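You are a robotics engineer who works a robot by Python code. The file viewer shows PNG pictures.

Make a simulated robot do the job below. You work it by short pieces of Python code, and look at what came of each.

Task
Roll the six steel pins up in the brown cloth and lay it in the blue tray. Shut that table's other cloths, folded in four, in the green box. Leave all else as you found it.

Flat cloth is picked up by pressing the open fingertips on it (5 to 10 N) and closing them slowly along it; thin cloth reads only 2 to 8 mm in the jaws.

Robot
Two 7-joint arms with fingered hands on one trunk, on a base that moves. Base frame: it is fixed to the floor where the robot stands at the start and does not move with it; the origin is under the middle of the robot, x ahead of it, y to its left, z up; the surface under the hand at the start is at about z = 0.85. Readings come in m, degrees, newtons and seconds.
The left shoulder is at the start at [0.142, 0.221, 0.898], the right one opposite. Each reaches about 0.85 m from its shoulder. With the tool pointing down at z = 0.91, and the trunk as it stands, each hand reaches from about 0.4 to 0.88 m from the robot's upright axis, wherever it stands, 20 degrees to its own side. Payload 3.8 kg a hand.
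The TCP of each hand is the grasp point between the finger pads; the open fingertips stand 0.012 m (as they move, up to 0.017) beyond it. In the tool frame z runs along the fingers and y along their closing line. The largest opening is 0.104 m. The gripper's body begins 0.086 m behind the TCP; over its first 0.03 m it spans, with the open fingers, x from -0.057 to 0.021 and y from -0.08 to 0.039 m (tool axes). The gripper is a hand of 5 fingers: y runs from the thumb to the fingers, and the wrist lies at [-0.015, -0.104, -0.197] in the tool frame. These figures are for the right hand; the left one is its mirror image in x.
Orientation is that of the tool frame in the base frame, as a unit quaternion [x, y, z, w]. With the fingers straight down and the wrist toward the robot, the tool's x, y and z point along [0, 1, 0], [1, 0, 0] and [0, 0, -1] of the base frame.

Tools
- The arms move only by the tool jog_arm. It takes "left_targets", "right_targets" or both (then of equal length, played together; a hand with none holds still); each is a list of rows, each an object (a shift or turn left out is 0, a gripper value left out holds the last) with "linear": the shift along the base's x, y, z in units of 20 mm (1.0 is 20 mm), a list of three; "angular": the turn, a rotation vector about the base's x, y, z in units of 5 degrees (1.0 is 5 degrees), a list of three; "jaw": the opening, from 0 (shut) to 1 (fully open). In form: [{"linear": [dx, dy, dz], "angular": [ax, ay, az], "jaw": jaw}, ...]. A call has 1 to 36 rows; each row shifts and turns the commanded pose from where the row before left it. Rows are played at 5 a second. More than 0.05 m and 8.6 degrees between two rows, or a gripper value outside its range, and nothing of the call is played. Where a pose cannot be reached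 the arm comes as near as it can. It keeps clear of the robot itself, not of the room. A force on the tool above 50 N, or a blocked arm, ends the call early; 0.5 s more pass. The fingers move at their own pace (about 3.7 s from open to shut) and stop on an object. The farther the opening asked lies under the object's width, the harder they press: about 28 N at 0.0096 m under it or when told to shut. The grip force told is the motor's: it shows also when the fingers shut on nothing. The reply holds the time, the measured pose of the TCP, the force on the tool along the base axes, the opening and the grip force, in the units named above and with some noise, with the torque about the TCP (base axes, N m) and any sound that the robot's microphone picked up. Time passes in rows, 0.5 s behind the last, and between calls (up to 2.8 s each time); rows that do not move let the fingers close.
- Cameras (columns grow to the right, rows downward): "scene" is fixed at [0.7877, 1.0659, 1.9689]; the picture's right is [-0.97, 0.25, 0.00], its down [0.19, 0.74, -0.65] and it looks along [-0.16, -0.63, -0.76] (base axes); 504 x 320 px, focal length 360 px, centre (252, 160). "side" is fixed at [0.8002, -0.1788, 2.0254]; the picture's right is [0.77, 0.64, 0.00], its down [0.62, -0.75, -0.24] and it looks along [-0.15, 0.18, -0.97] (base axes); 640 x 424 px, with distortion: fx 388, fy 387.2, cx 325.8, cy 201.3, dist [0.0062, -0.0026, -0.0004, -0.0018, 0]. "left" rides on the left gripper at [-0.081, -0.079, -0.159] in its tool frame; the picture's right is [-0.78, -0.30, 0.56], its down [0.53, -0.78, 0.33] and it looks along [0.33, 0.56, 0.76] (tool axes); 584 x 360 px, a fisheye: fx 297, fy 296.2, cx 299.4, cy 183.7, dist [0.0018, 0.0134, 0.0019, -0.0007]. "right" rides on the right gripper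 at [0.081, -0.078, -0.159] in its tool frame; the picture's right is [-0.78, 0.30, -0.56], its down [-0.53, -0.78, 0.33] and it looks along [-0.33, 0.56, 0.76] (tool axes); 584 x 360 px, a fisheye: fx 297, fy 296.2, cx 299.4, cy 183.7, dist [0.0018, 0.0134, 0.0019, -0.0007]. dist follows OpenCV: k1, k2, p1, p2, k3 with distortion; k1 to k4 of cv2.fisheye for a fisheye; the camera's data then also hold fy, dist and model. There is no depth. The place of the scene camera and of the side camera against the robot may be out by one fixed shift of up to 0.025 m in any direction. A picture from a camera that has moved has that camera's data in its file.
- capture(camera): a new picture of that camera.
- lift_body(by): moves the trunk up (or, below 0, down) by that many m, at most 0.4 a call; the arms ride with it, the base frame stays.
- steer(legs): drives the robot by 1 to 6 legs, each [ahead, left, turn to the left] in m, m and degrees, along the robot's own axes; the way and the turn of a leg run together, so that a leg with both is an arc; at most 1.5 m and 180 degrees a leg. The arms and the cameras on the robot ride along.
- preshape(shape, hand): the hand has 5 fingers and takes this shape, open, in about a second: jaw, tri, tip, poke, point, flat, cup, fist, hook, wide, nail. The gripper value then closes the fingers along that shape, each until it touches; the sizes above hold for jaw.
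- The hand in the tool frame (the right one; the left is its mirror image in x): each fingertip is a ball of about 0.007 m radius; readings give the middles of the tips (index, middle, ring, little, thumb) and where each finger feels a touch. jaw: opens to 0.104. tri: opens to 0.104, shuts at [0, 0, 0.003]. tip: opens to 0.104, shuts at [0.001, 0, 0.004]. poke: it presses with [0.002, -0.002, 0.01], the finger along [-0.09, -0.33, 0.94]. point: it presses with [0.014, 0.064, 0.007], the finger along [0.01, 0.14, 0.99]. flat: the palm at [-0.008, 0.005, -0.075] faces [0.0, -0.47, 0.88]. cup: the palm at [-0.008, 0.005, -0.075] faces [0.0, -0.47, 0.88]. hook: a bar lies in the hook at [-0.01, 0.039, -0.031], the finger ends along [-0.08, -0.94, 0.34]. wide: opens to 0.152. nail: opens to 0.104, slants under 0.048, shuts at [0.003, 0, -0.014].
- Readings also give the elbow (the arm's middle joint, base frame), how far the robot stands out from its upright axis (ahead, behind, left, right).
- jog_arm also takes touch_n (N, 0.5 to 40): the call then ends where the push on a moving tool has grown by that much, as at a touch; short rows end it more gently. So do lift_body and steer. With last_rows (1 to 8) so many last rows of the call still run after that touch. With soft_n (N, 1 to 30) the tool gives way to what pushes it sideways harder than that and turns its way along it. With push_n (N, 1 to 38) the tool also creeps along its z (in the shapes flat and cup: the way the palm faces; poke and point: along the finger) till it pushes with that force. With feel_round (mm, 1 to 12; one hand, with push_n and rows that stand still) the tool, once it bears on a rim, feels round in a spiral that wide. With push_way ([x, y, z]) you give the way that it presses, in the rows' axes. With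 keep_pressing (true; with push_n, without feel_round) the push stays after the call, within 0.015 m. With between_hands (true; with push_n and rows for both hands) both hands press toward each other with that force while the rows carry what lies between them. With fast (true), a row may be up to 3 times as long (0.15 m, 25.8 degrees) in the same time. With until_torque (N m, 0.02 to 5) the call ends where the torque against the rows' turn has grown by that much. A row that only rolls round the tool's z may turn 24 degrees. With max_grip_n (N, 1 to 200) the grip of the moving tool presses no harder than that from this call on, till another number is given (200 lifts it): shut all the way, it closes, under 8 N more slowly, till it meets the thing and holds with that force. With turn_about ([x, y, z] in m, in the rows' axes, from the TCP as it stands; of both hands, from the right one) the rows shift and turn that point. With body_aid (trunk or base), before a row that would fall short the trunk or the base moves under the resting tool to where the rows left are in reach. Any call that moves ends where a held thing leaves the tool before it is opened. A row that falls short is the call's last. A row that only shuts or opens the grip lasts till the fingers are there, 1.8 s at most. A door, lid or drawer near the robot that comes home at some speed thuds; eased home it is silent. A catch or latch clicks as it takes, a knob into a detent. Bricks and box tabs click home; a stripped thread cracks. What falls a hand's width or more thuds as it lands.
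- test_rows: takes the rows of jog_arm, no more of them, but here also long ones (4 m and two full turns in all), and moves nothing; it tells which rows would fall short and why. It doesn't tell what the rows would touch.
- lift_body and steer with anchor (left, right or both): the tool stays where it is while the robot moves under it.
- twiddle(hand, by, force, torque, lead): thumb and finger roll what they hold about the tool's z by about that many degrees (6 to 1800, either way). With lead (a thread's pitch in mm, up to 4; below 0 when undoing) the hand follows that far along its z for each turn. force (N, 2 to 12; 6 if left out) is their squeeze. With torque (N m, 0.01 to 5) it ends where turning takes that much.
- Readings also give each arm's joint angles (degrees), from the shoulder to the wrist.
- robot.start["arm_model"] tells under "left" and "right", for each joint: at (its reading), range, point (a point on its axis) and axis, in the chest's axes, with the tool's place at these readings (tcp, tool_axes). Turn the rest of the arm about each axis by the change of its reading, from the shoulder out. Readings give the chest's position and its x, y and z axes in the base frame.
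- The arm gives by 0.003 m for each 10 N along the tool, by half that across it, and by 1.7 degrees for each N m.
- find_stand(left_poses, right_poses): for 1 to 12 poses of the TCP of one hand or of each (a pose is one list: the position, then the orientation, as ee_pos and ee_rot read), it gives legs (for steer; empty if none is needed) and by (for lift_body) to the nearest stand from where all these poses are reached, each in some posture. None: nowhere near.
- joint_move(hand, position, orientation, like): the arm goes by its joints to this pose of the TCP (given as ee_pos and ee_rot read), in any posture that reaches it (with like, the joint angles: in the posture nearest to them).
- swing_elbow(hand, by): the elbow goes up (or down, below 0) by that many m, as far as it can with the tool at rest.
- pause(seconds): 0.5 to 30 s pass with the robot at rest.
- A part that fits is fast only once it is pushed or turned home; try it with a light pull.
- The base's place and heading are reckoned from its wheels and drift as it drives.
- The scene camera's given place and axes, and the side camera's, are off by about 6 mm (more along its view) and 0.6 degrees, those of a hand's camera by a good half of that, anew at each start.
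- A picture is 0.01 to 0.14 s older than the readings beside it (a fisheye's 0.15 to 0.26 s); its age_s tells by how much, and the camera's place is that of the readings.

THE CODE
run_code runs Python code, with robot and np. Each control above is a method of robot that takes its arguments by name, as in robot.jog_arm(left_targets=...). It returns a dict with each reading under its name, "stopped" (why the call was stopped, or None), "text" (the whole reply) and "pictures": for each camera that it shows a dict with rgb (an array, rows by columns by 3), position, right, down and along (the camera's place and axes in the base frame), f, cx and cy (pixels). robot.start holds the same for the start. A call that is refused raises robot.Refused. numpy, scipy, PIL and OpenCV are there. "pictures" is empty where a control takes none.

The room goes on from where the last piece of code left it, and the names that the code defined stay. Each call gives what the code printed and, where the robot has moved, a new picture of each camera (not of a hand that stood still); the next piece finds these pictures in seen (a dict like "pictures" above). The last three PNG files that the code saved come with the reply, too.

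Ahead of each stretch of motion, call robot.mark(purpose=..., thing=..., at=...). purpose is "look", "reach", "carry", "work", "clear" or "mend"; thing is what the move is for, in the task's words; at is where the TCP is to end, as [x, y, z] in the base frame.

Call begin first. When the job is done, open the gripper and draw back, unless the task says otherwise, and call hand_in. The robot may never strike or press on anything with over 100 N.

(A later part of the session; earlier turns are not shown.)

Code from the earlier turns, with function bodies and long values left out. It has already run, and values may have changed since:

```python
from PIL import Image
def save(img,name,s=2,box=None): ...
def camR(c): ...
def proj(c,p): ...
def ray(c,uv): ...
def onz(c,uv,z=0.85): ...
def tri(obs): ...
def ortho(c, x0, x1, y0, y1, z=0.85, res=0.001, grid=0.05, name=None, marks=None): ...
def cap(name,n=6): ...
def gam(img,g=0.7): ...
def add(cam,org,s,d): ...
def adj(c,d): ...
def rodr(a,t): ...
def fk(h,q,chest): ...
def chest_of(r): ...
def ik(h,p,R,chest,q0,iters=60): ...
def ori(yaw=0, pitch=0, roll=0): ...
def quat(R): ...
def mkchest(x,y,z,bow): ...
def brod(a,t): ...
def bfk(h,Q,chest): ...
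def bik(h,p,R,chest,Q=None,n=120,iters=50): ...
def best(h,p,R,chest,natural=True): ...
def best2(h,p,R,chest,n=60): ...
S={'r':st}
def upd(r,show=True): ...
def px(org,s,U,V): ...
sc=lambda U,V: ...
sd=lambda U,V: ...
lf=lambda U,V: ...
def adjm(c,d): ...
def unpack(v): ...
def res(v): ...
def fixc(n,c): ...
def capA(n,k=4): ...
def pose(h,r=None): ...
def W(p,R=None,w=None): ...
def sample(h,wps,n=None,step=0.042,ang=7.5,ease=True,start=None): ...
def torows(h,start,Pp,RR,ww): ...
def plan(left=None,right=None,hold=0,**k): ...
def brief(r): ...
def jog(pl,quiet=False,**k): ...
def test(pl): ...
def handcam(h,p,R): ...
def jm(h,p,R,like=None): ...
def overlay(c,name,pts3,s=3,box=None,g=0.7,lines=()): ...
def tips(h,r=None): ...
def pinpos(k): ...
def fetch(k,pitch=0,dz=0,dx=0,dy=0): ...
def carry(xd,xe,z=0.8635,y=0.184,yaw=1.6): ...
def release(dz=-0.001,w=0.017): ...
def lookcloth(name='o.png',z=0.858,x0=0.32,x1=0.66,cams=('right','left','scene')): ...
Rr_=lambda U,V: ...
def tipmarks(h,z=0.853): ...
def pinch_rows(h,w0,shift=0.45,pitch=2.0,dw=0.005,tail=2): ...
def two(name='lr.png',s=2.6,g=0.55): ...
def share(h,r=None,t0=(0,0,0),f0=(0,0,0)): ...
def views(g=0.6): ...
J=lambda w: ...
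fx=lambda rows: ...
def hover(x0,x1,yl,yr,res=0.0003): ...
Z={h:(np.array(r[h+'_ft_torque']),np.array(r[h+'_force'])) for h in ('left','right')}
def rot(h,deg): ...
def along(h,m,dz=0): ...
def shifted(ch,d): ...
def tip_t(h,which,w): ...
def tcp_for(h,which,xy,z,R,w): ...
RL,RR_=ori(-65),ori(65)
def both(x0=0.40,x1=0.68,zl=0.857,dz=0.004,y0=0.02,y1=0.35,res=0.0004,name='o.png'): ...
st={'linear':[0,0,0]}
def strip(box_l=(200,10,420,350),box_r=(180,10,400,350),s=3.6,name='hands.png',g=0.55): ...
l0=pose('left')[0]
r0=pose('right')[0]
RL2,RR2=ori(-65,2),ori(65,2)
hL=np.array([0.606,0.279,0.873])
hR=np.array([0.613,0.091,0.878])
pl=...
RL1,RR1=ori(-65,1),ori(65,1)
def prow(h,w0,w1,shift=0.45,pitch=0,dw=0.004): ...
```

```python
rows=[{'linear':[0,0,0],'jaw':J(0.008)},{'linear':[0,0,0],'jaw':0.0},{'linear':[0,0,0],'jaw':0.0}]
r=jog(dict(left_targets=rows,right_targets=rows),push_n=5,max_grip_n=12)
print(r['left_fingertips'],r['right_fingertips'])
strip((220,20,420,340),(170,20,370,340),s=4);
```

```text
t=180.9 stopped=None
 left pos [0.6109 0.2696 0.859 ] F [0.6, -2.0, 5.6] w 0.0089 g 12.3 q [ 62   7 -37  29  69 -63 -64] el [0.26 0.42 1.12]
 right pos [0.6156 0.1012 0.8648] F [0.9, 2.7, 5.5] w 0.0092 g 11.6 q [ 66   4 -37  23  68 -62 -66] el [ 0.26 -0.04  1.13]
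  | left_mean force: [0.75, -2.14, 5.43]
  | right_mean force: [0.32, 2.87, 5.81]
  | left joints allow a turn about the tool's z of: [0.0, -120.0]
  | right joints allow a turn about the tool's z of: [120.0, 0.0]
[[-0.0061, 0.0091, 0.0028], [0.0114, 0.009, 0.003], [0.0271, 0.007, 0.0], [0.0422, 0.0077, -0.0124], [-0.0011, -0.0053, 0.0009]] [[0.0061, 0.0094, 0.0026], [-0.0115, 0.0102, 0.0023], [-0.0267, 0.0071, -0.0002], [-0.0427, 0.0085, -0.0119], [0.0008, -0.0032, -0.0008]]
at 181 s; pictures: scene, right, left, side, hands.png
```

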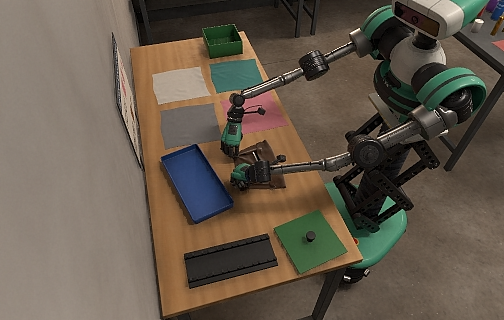

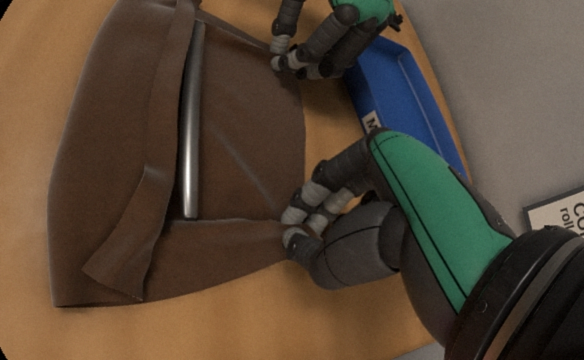

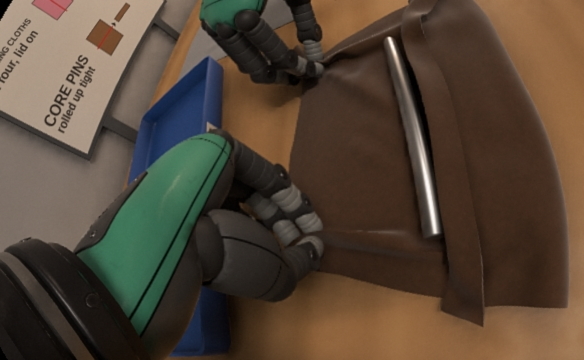

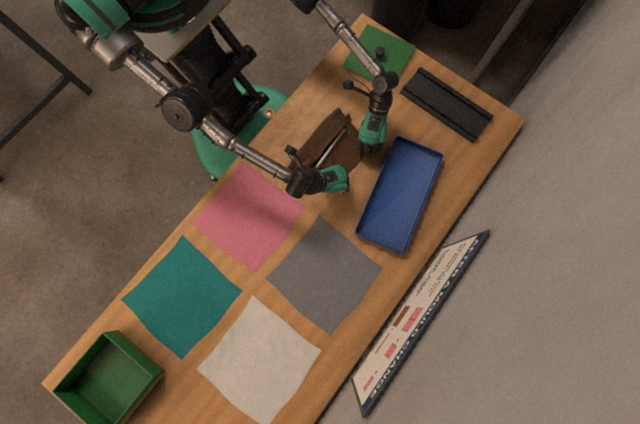

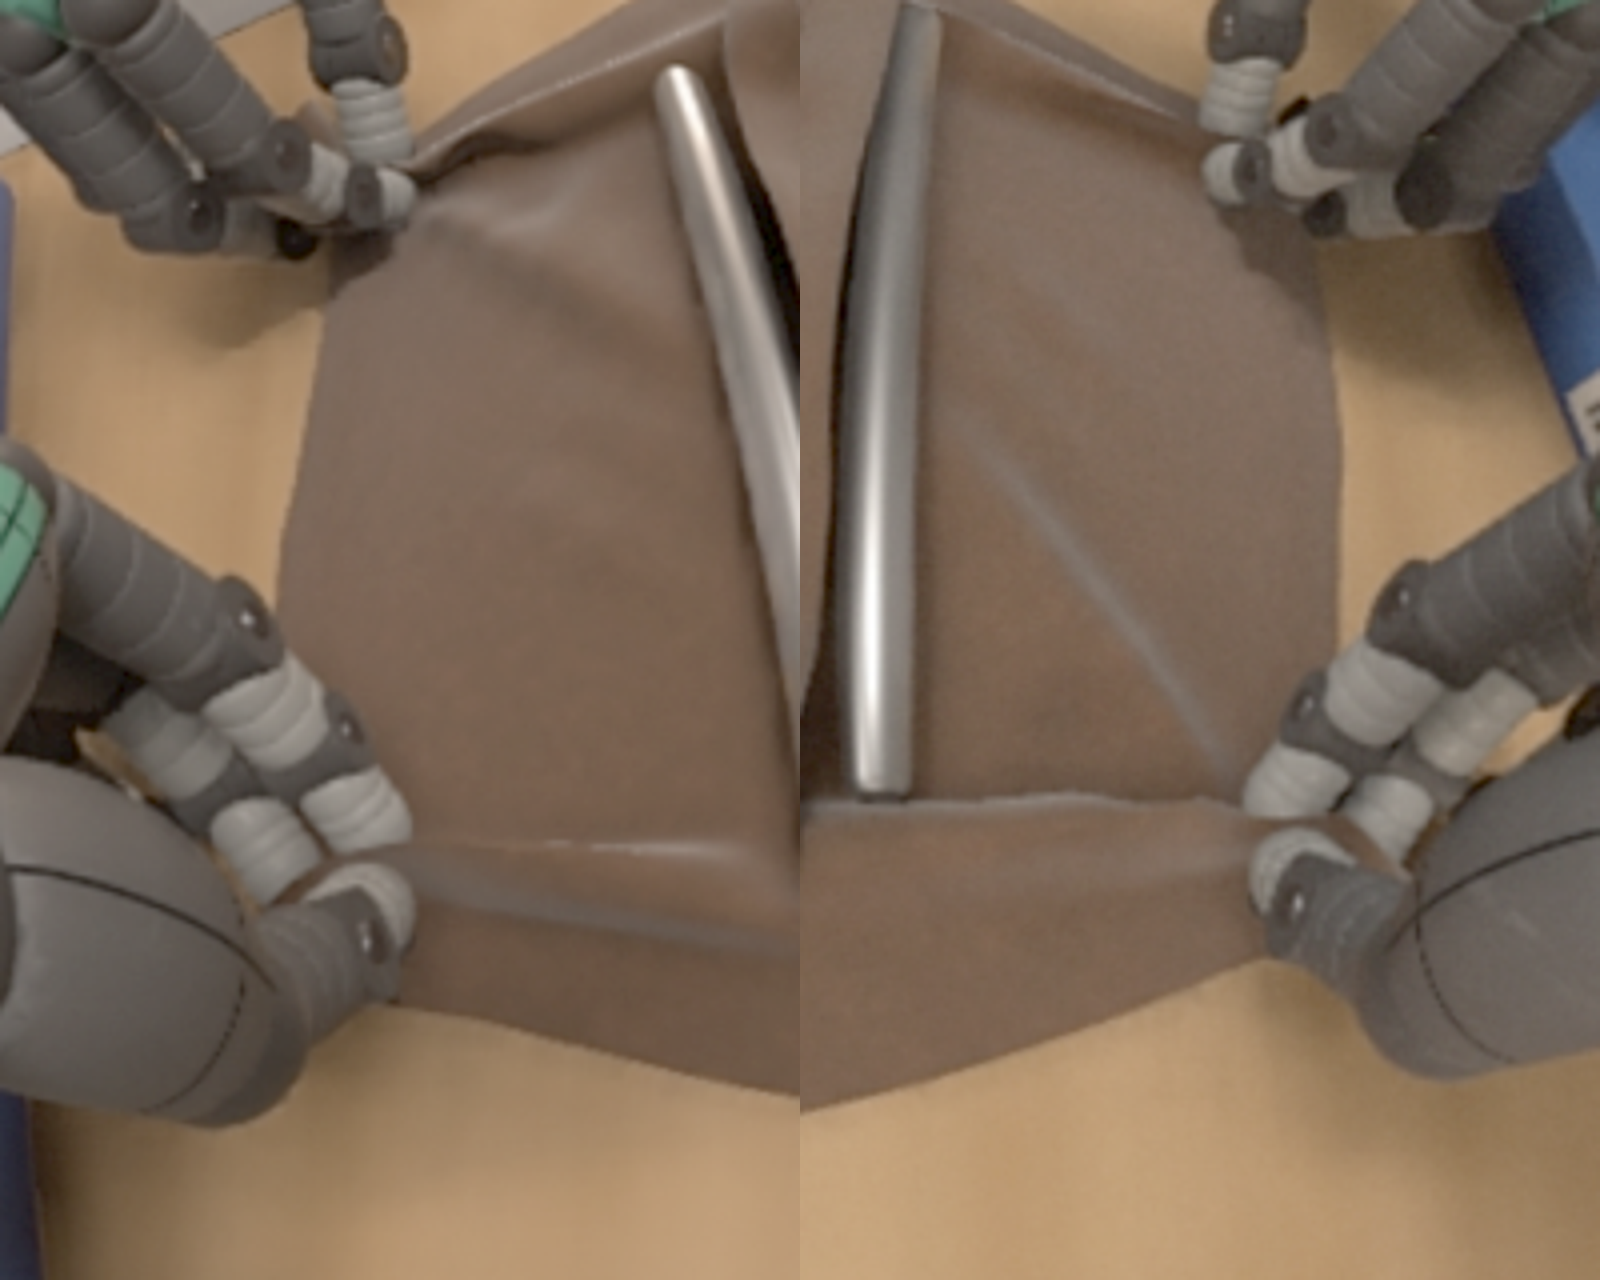

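```python
def tailpt(xc,th,sg=0.610,r=0.0065):
    th=np.radians(th); L=sg-xc-r*th
    return xc+r*np.sin(th)+L*np.cos(th), 0.852+r*(1-np.cos(th))+L*np.sin(th)
def pair(x,z,yl=0.272,yr=0.099,R=None):
    return W([x,yl,z],R[0] if R else None),W([x+0.005,yr,z+0.005],R[1] if R else None)
ws=[pair(*tailpt(0.538,25)),pair(*tailpt(0.524,45)),pair(*tailpt(0.514,58))]
print([w[0]['p'] for w in ws])
robot.mark(purpose='work',thing='brown cloth',at=[float(x) for x in ws[-1][0]['p']])
r=jog(plan(left=[w[0] for w in ws],right=[w[1] for w in ws],step=0.013,hold=2))
views(); strip((220,0,584,360),(0,0,364,360),s=2.3);
```

```text
[array([0.6034, 0.272 , 0.8818]), array([0.5858, 0.272 , 0.9111]), array([0.5669, 0.272 , 0.9309])]
t=183.4 stopped=None
 left pos [0.5671 0.2731 0.9269] F [0.2, -1.0, -0.8] w 0.0025 g 12.2 q [ 53  20 -37  66  66 -73 -44] el [0.23 0.48 1.08]
 right pos [0.5715 0.0969 0.9315] F [0.2, 0.9, -0.6] w 0.0089 g 12.0 q [ 54  18 -37  63  64 -73 -44] el [ 0.23 -0.11  1.09]
  | left_mean force: [0.13, -1.11, -0.76]
  | right_mean force: [-0.04, 0.98, -0.74]
  | left joints allow a turn about the tool's z of: [30.0, -150.0]
  | right joints allow a turn about the tool's z of: [150.0, -30.0]
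at 183 s; pictures: scene, right, left, side, fix.png, hands.png
```

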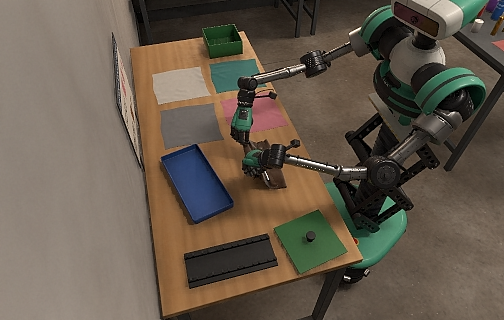

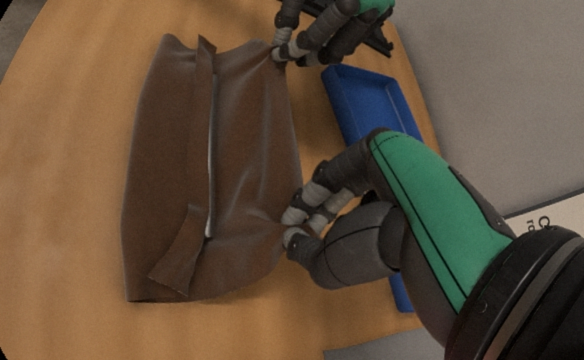

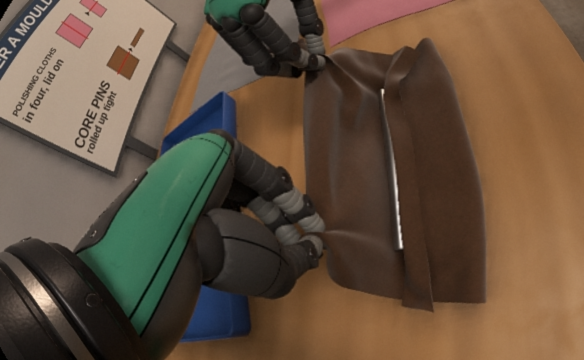

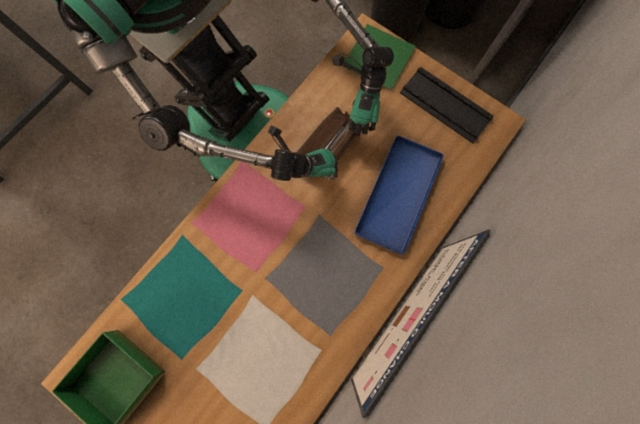

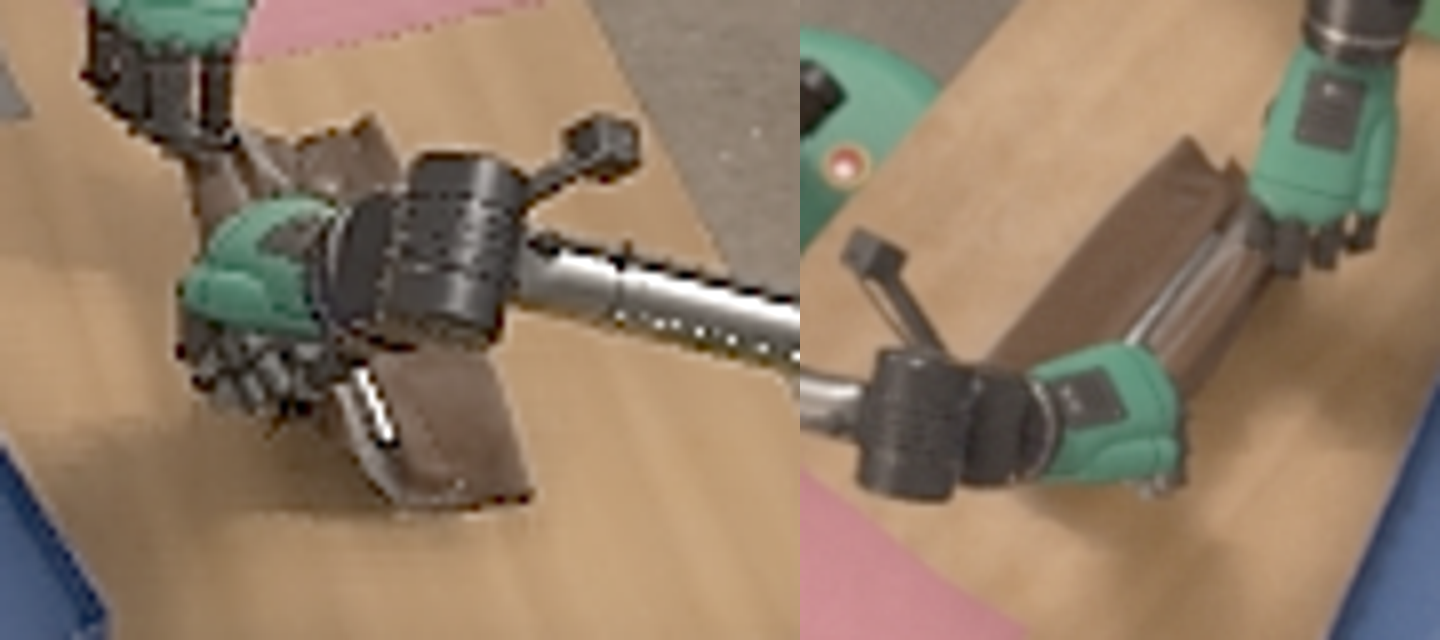

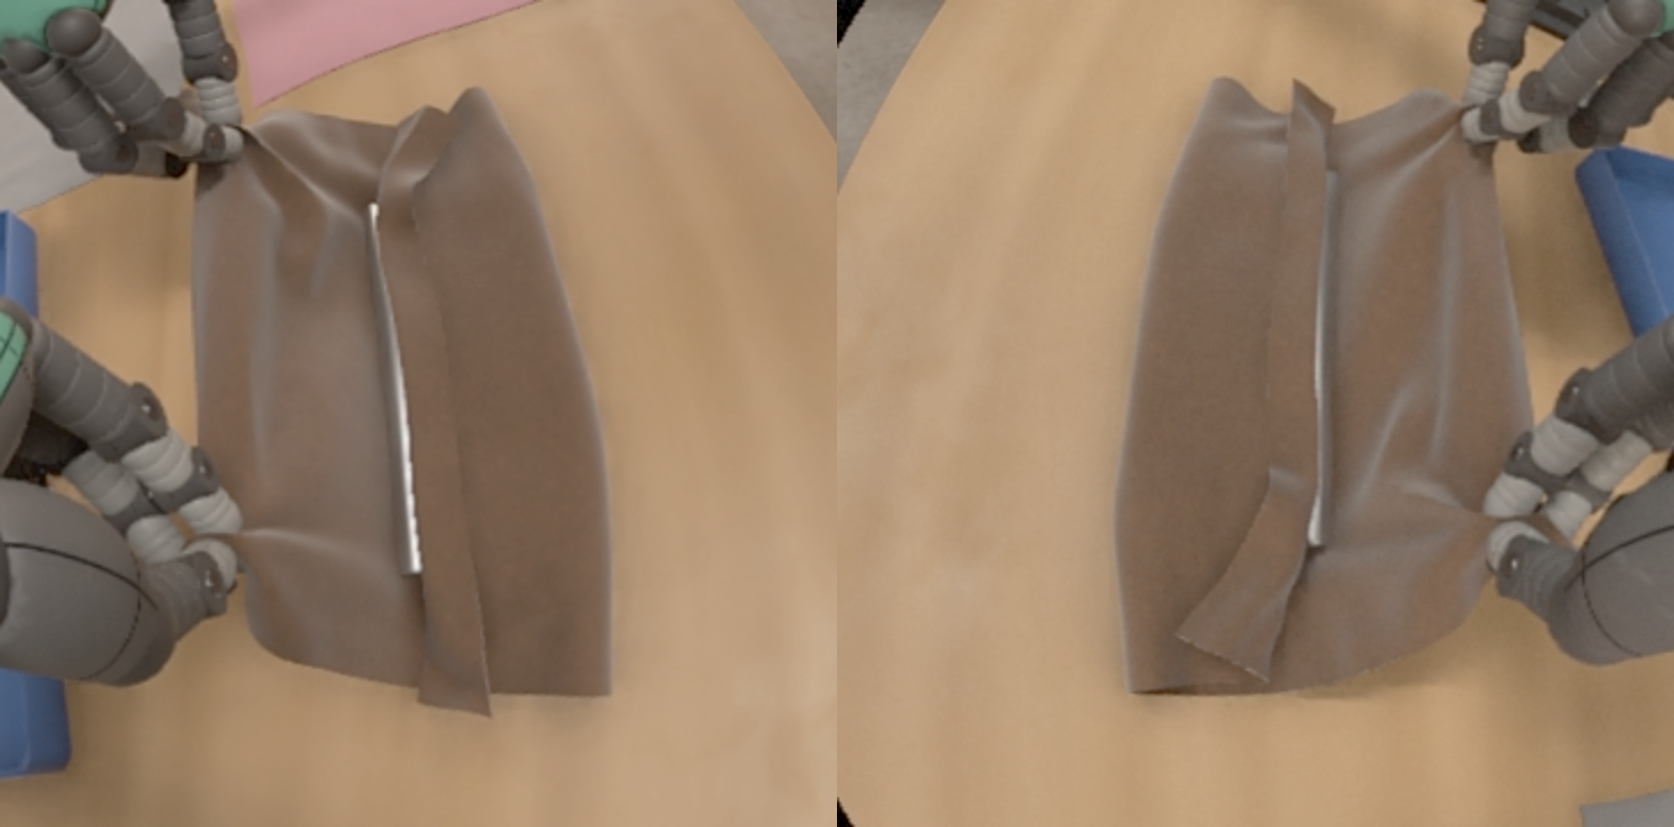

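```python
cl,cr=both(zl=0.860,x0=0.42,x1=0.60)
print(cl['position'],cr['position'])
print(S['r']['left_fingertips'],S['r']['right_fingertips'])
strip((280,180,400,310),(200,180,320,310),s=7);
```

```text
[0.4613 0.3109 1.0868] [0.4653 0.0583 1.0888]
[[-0.0075, 0.0081, 0.0034], [0.0111, 0.0066, 0.003], [0.0271, 0.0028, -0.0003], [0.0412, 0.0034, -0.0122], [-0.0008, -0.0044, 0.0006]] [[0.0061, 0.0094, 0.0026], [-0.0115, 0.0102, 0.0023], [-0.0272, 0.0059, 0.0], [-0.0427, 0.0085, -0.0119], [0.0, -0.0032, 0.0001]]
at 183 s; pictures: o.png, hands.png
```

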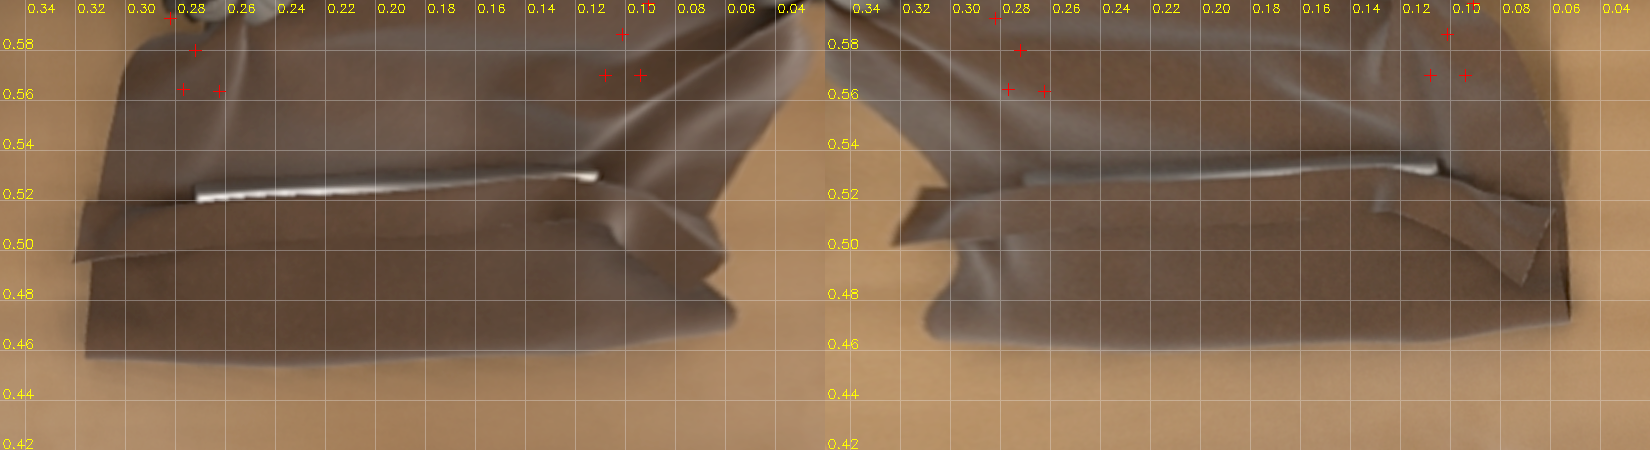

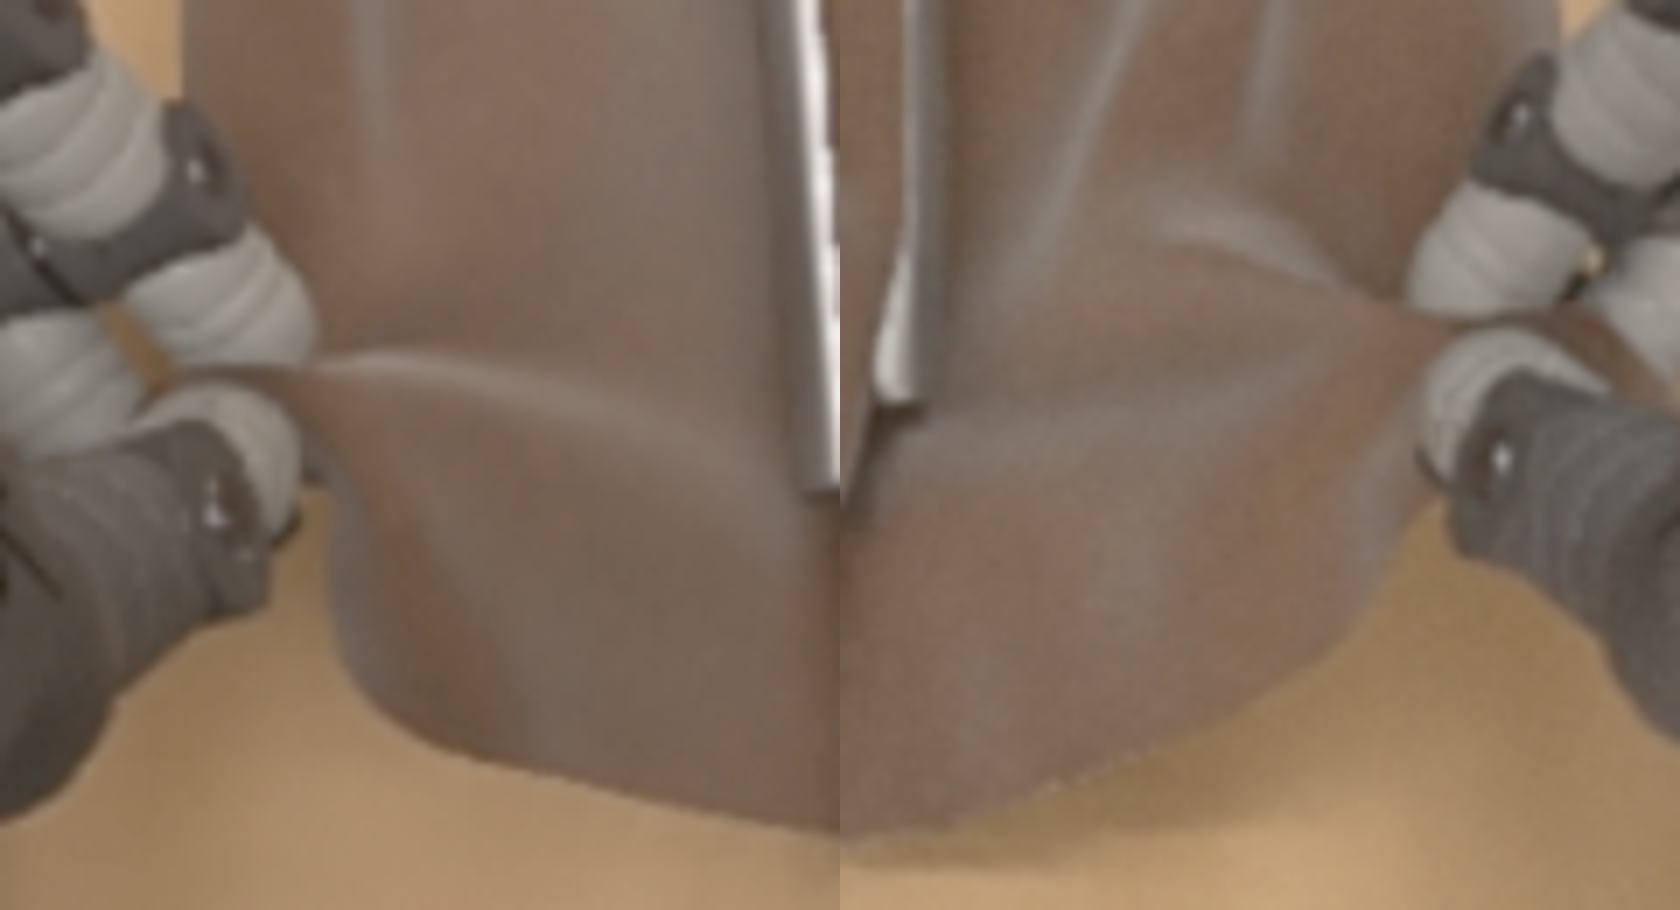

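```python
ws=[pair(0.542,0.945,0.272,0.099),pair(0.515,0.956,0.272,0.099)]
r=jog(plan(left=[w[0] for w in ws],right=[w[1] for w in ws],step=0.011,hold=2),max_grip_n=15)
views(); strip((220,0,584,360),(0,0,364,360),s=2.3); both(zl=0.860,x0=0.42,x1=0.60);
print(S['r']['left_fingertips'],S['r']['right_fingertips'])
```

```text
t=185.7 stopped=None
 left pos [0.5142 0.2722 0.9562] F [0.2, -0.7, -0.5] w 0.0011 g 15.4 q [ 46  27 -36  85  65 -77 -33] el [0.2  0.52 1.07]
 right pos [0.52   0.0993 0.9608] F [0.3, 0.4, -0.8] w 0.0029 g 14.7 q [ 48  24 -36  83  64 -78 -33] el [ 0.2  -0.15  1.07]
  | left_mean force: [0.2, -0.76, -0.74]
  | right_mean force: [0.24, 0.63, -0.95]
  | left joints allow a turn about the tool's z of: [70.0, -120.0]
  | right joints allow a turn about the tool's z of: [120.0, -70.0]
[[-0.006, 0.008, 0.0043], [0.0111, 0.0066, 0.003], [0.0268, 0.0016, 0.0001], [0.0429, 0.0021, -0.0119], [0.0001, -0.0044, 0.0009]] [[0.0068, 0.0103, 0.004], [-0.0111, 0.0082, 0.0033], [-0.0262, 0.0039, 0.0007], [-0.043, 0.0063, -0.0124], [0.0004, -0.0023, 0.0011]]
at 187 s; pictures: scene, right, left, side, fix.png, hands.png, o.png
```

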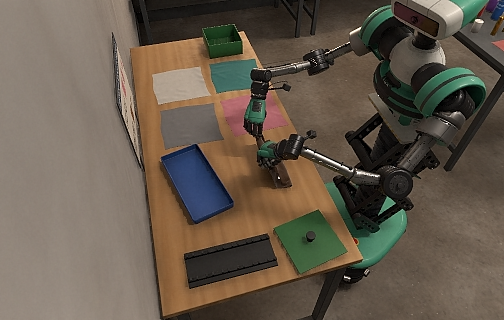

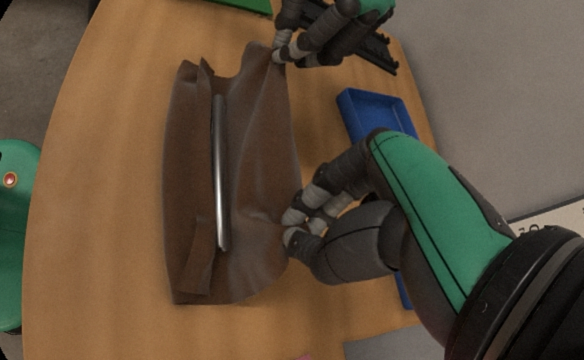

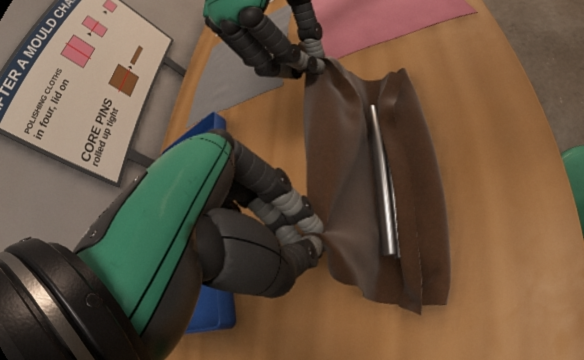

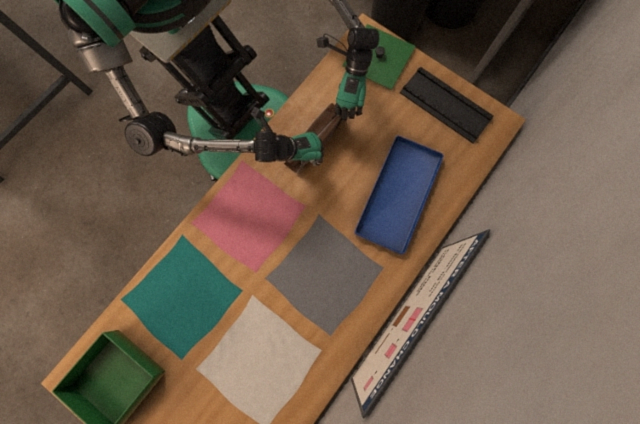

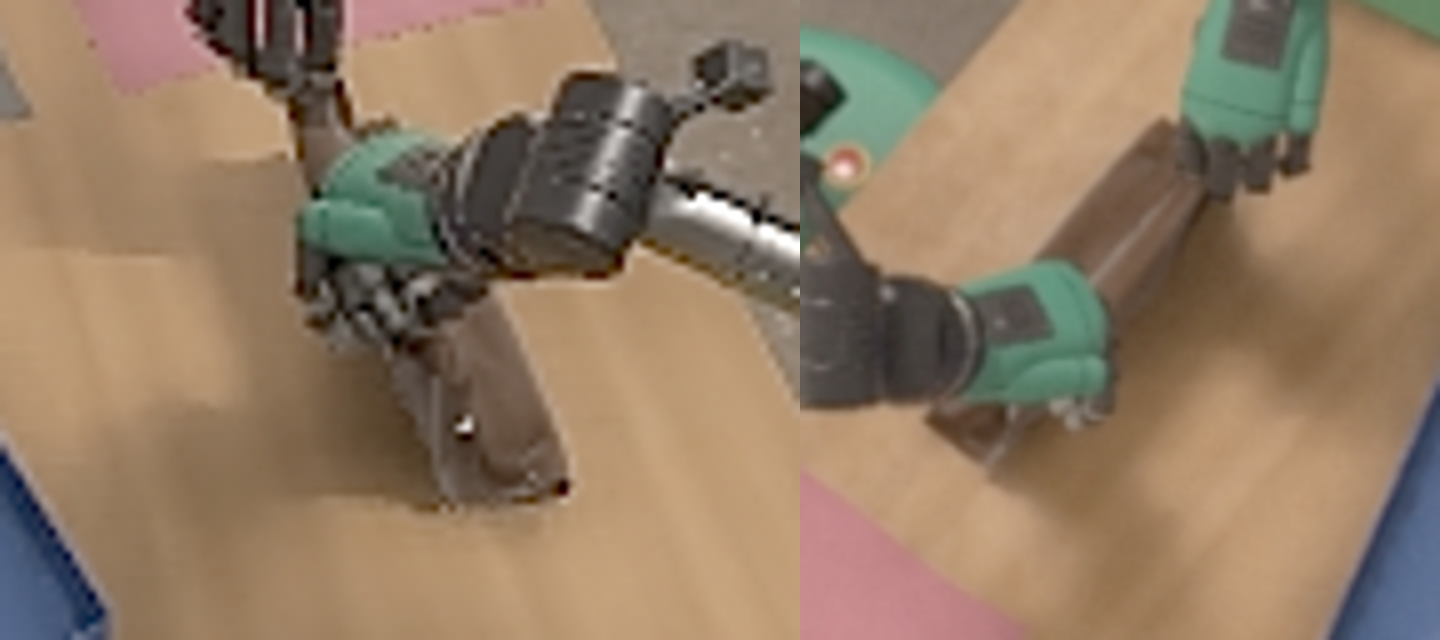

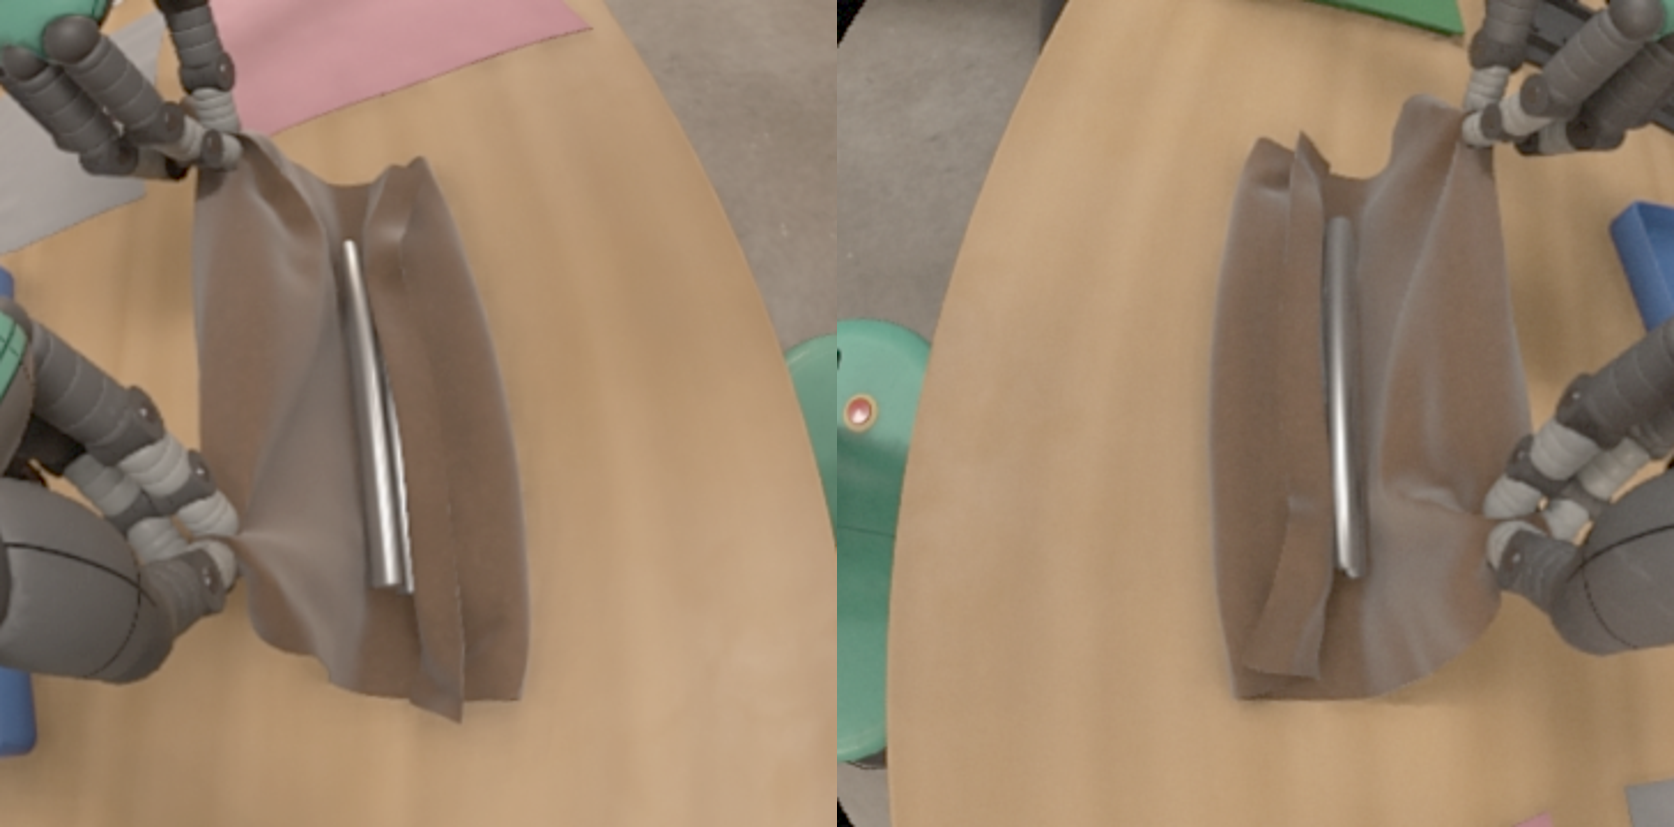

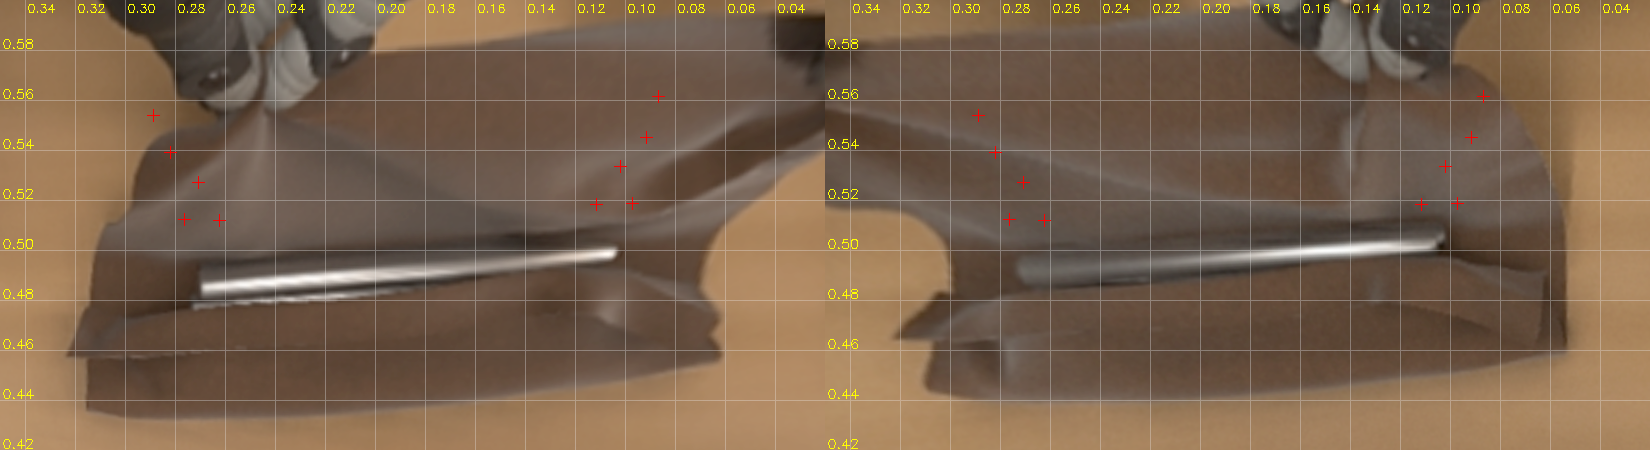

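```python
a,b=capA('left',6),capA('right',6)
f=lambda c,bx,s=9: np.array(Image.fromarray(gam(c['rgb'],0.55)).crop(bx).resize((int((bx[2]-bx[0])*s),int((bx[3]-bx[1])*s)),Image.BICUBIC))
Image.fromarray(np.vstack([np.hstack([f(a,(270,205,360,275)),f(b,(250,205,340,275))]),np.hstack([f(b,(240,15,330,85)),f(a,(280,25,370,95))])])).save('hands.png')
Image.fromarray(np.hstack([f(a,(360,220,470,330),7),f(b,(150,220,260,330),7)])).save('ends.png')
```

```text
at 187 s; pictures: hands.png, ends.png
```

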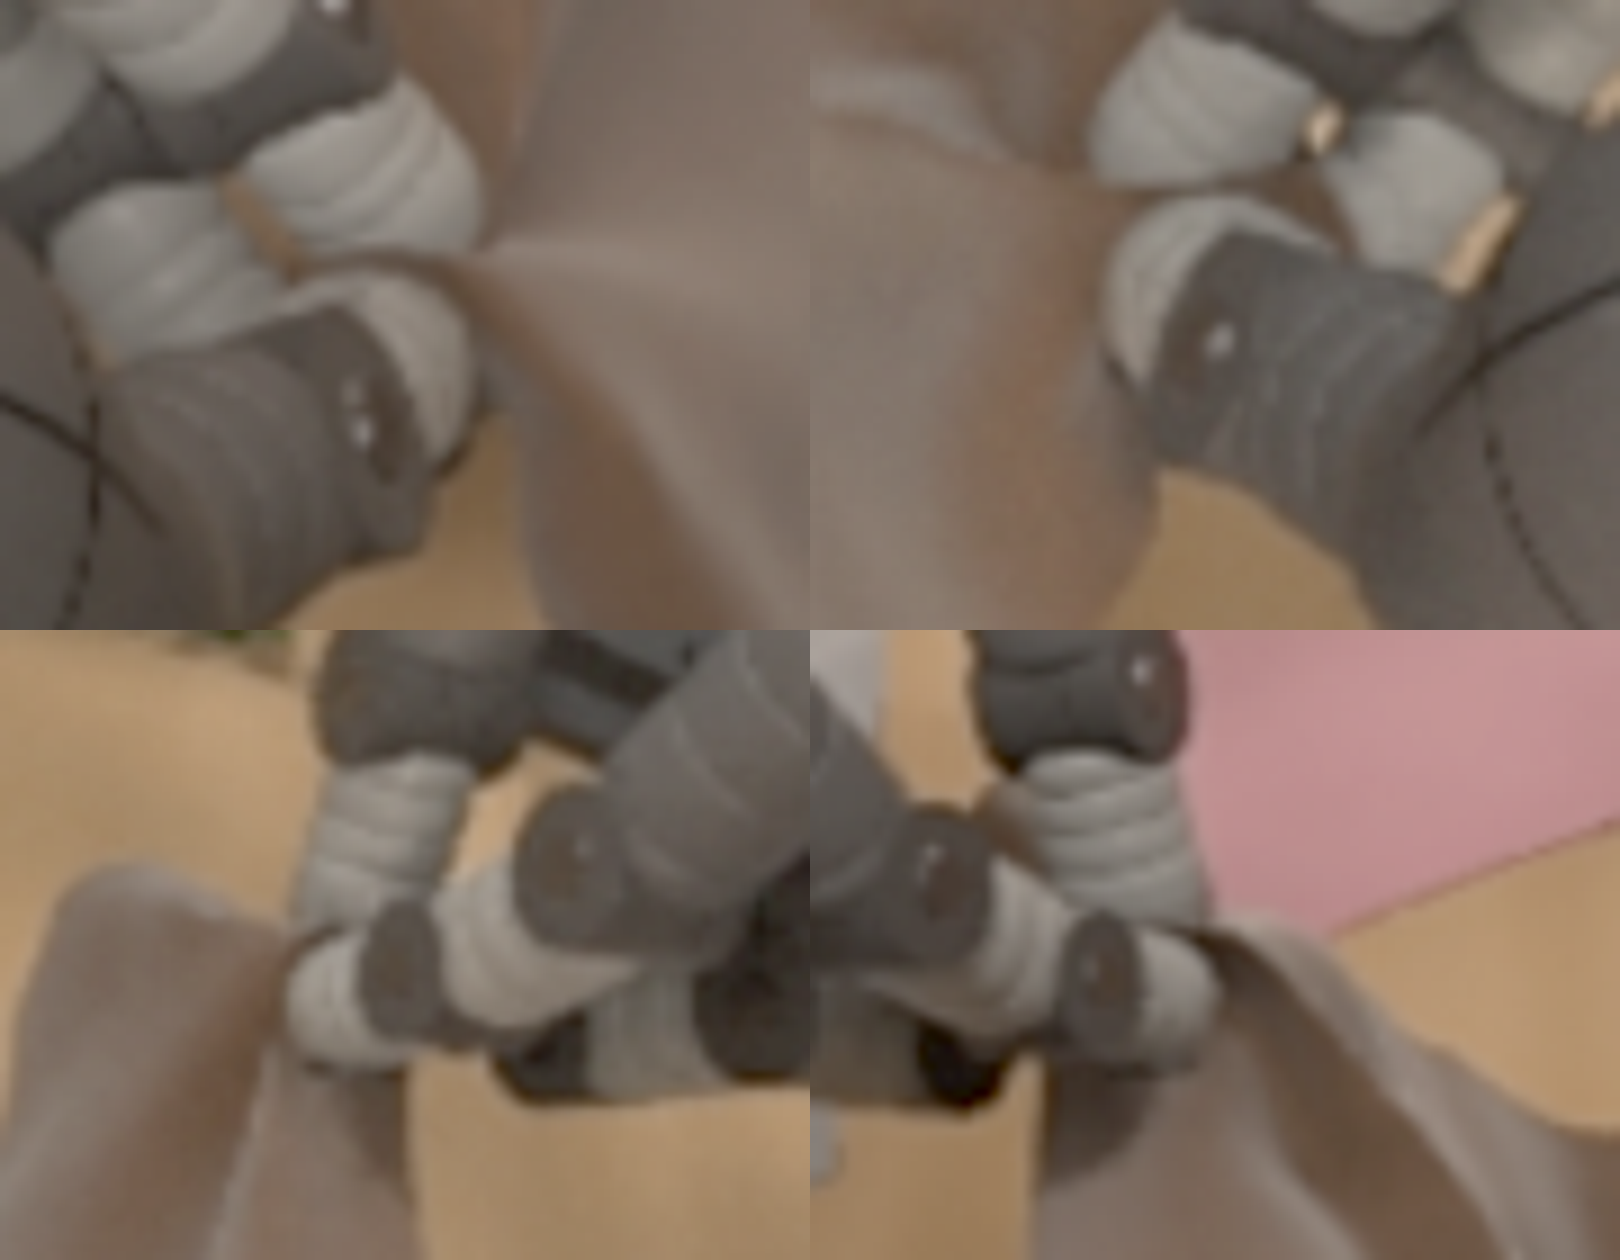

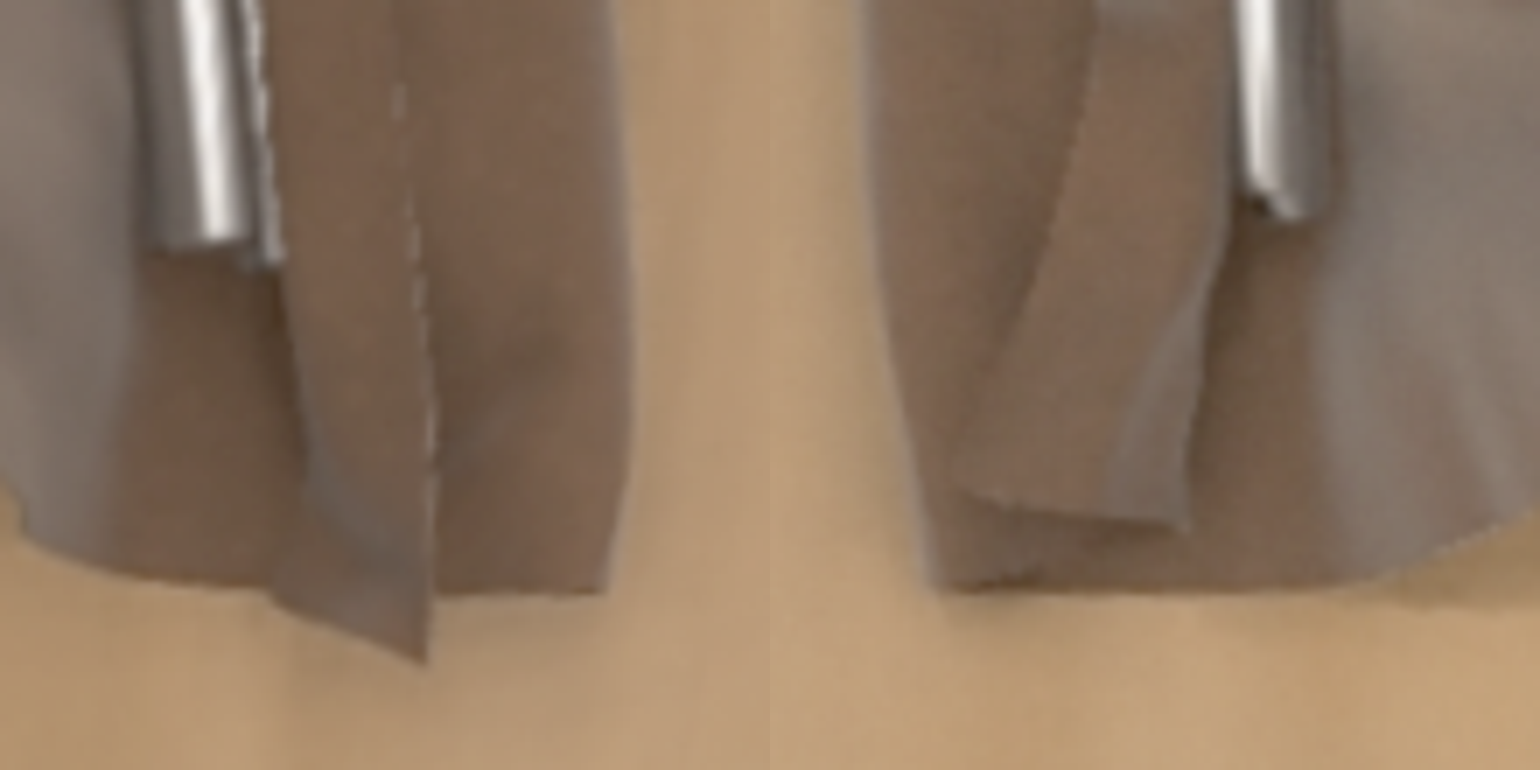

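```python
r=jog(plan(left=[W([0.493,0.272,0.962])],right=[W([0.497,0.099,0.977])],step=0.009,hold=2))
views(); strip((220,0,584,360),(0,0,364,360),s=2.3); both(zl=0.860,x0=0.40,x1=0.56);
```

```text
t=188.5 stopped=None
 left pos [0.4934 0.2723 0.9622] F [0.1, -0.9, -0.5] w 0.0011 g 15.0 q [ 44  29 -35  92  65 -78 -30] el [0.19 0.53 1.06]
 right pos [0.497  0.0986 0.9768] F [0.5, 1.1, -0.9] w 0.0025 g 14.7 q [ 46  27 -35  91  64 -80 -29] el [ 0.2  -0.16  1.07]
  | left_mean force: [-0.06, -0.87, -0.33]
  | right_mean force: [0.37, 0.99, -0.77]
  | left joints allow a turn about the tool's z of: [100.0, -110.0]
  | right joints allow a turn about the tool's z of: [110.0, -100.0]
at 190 s; pictures: scene, right, left, side, fix.png, hands.png, o.png
```

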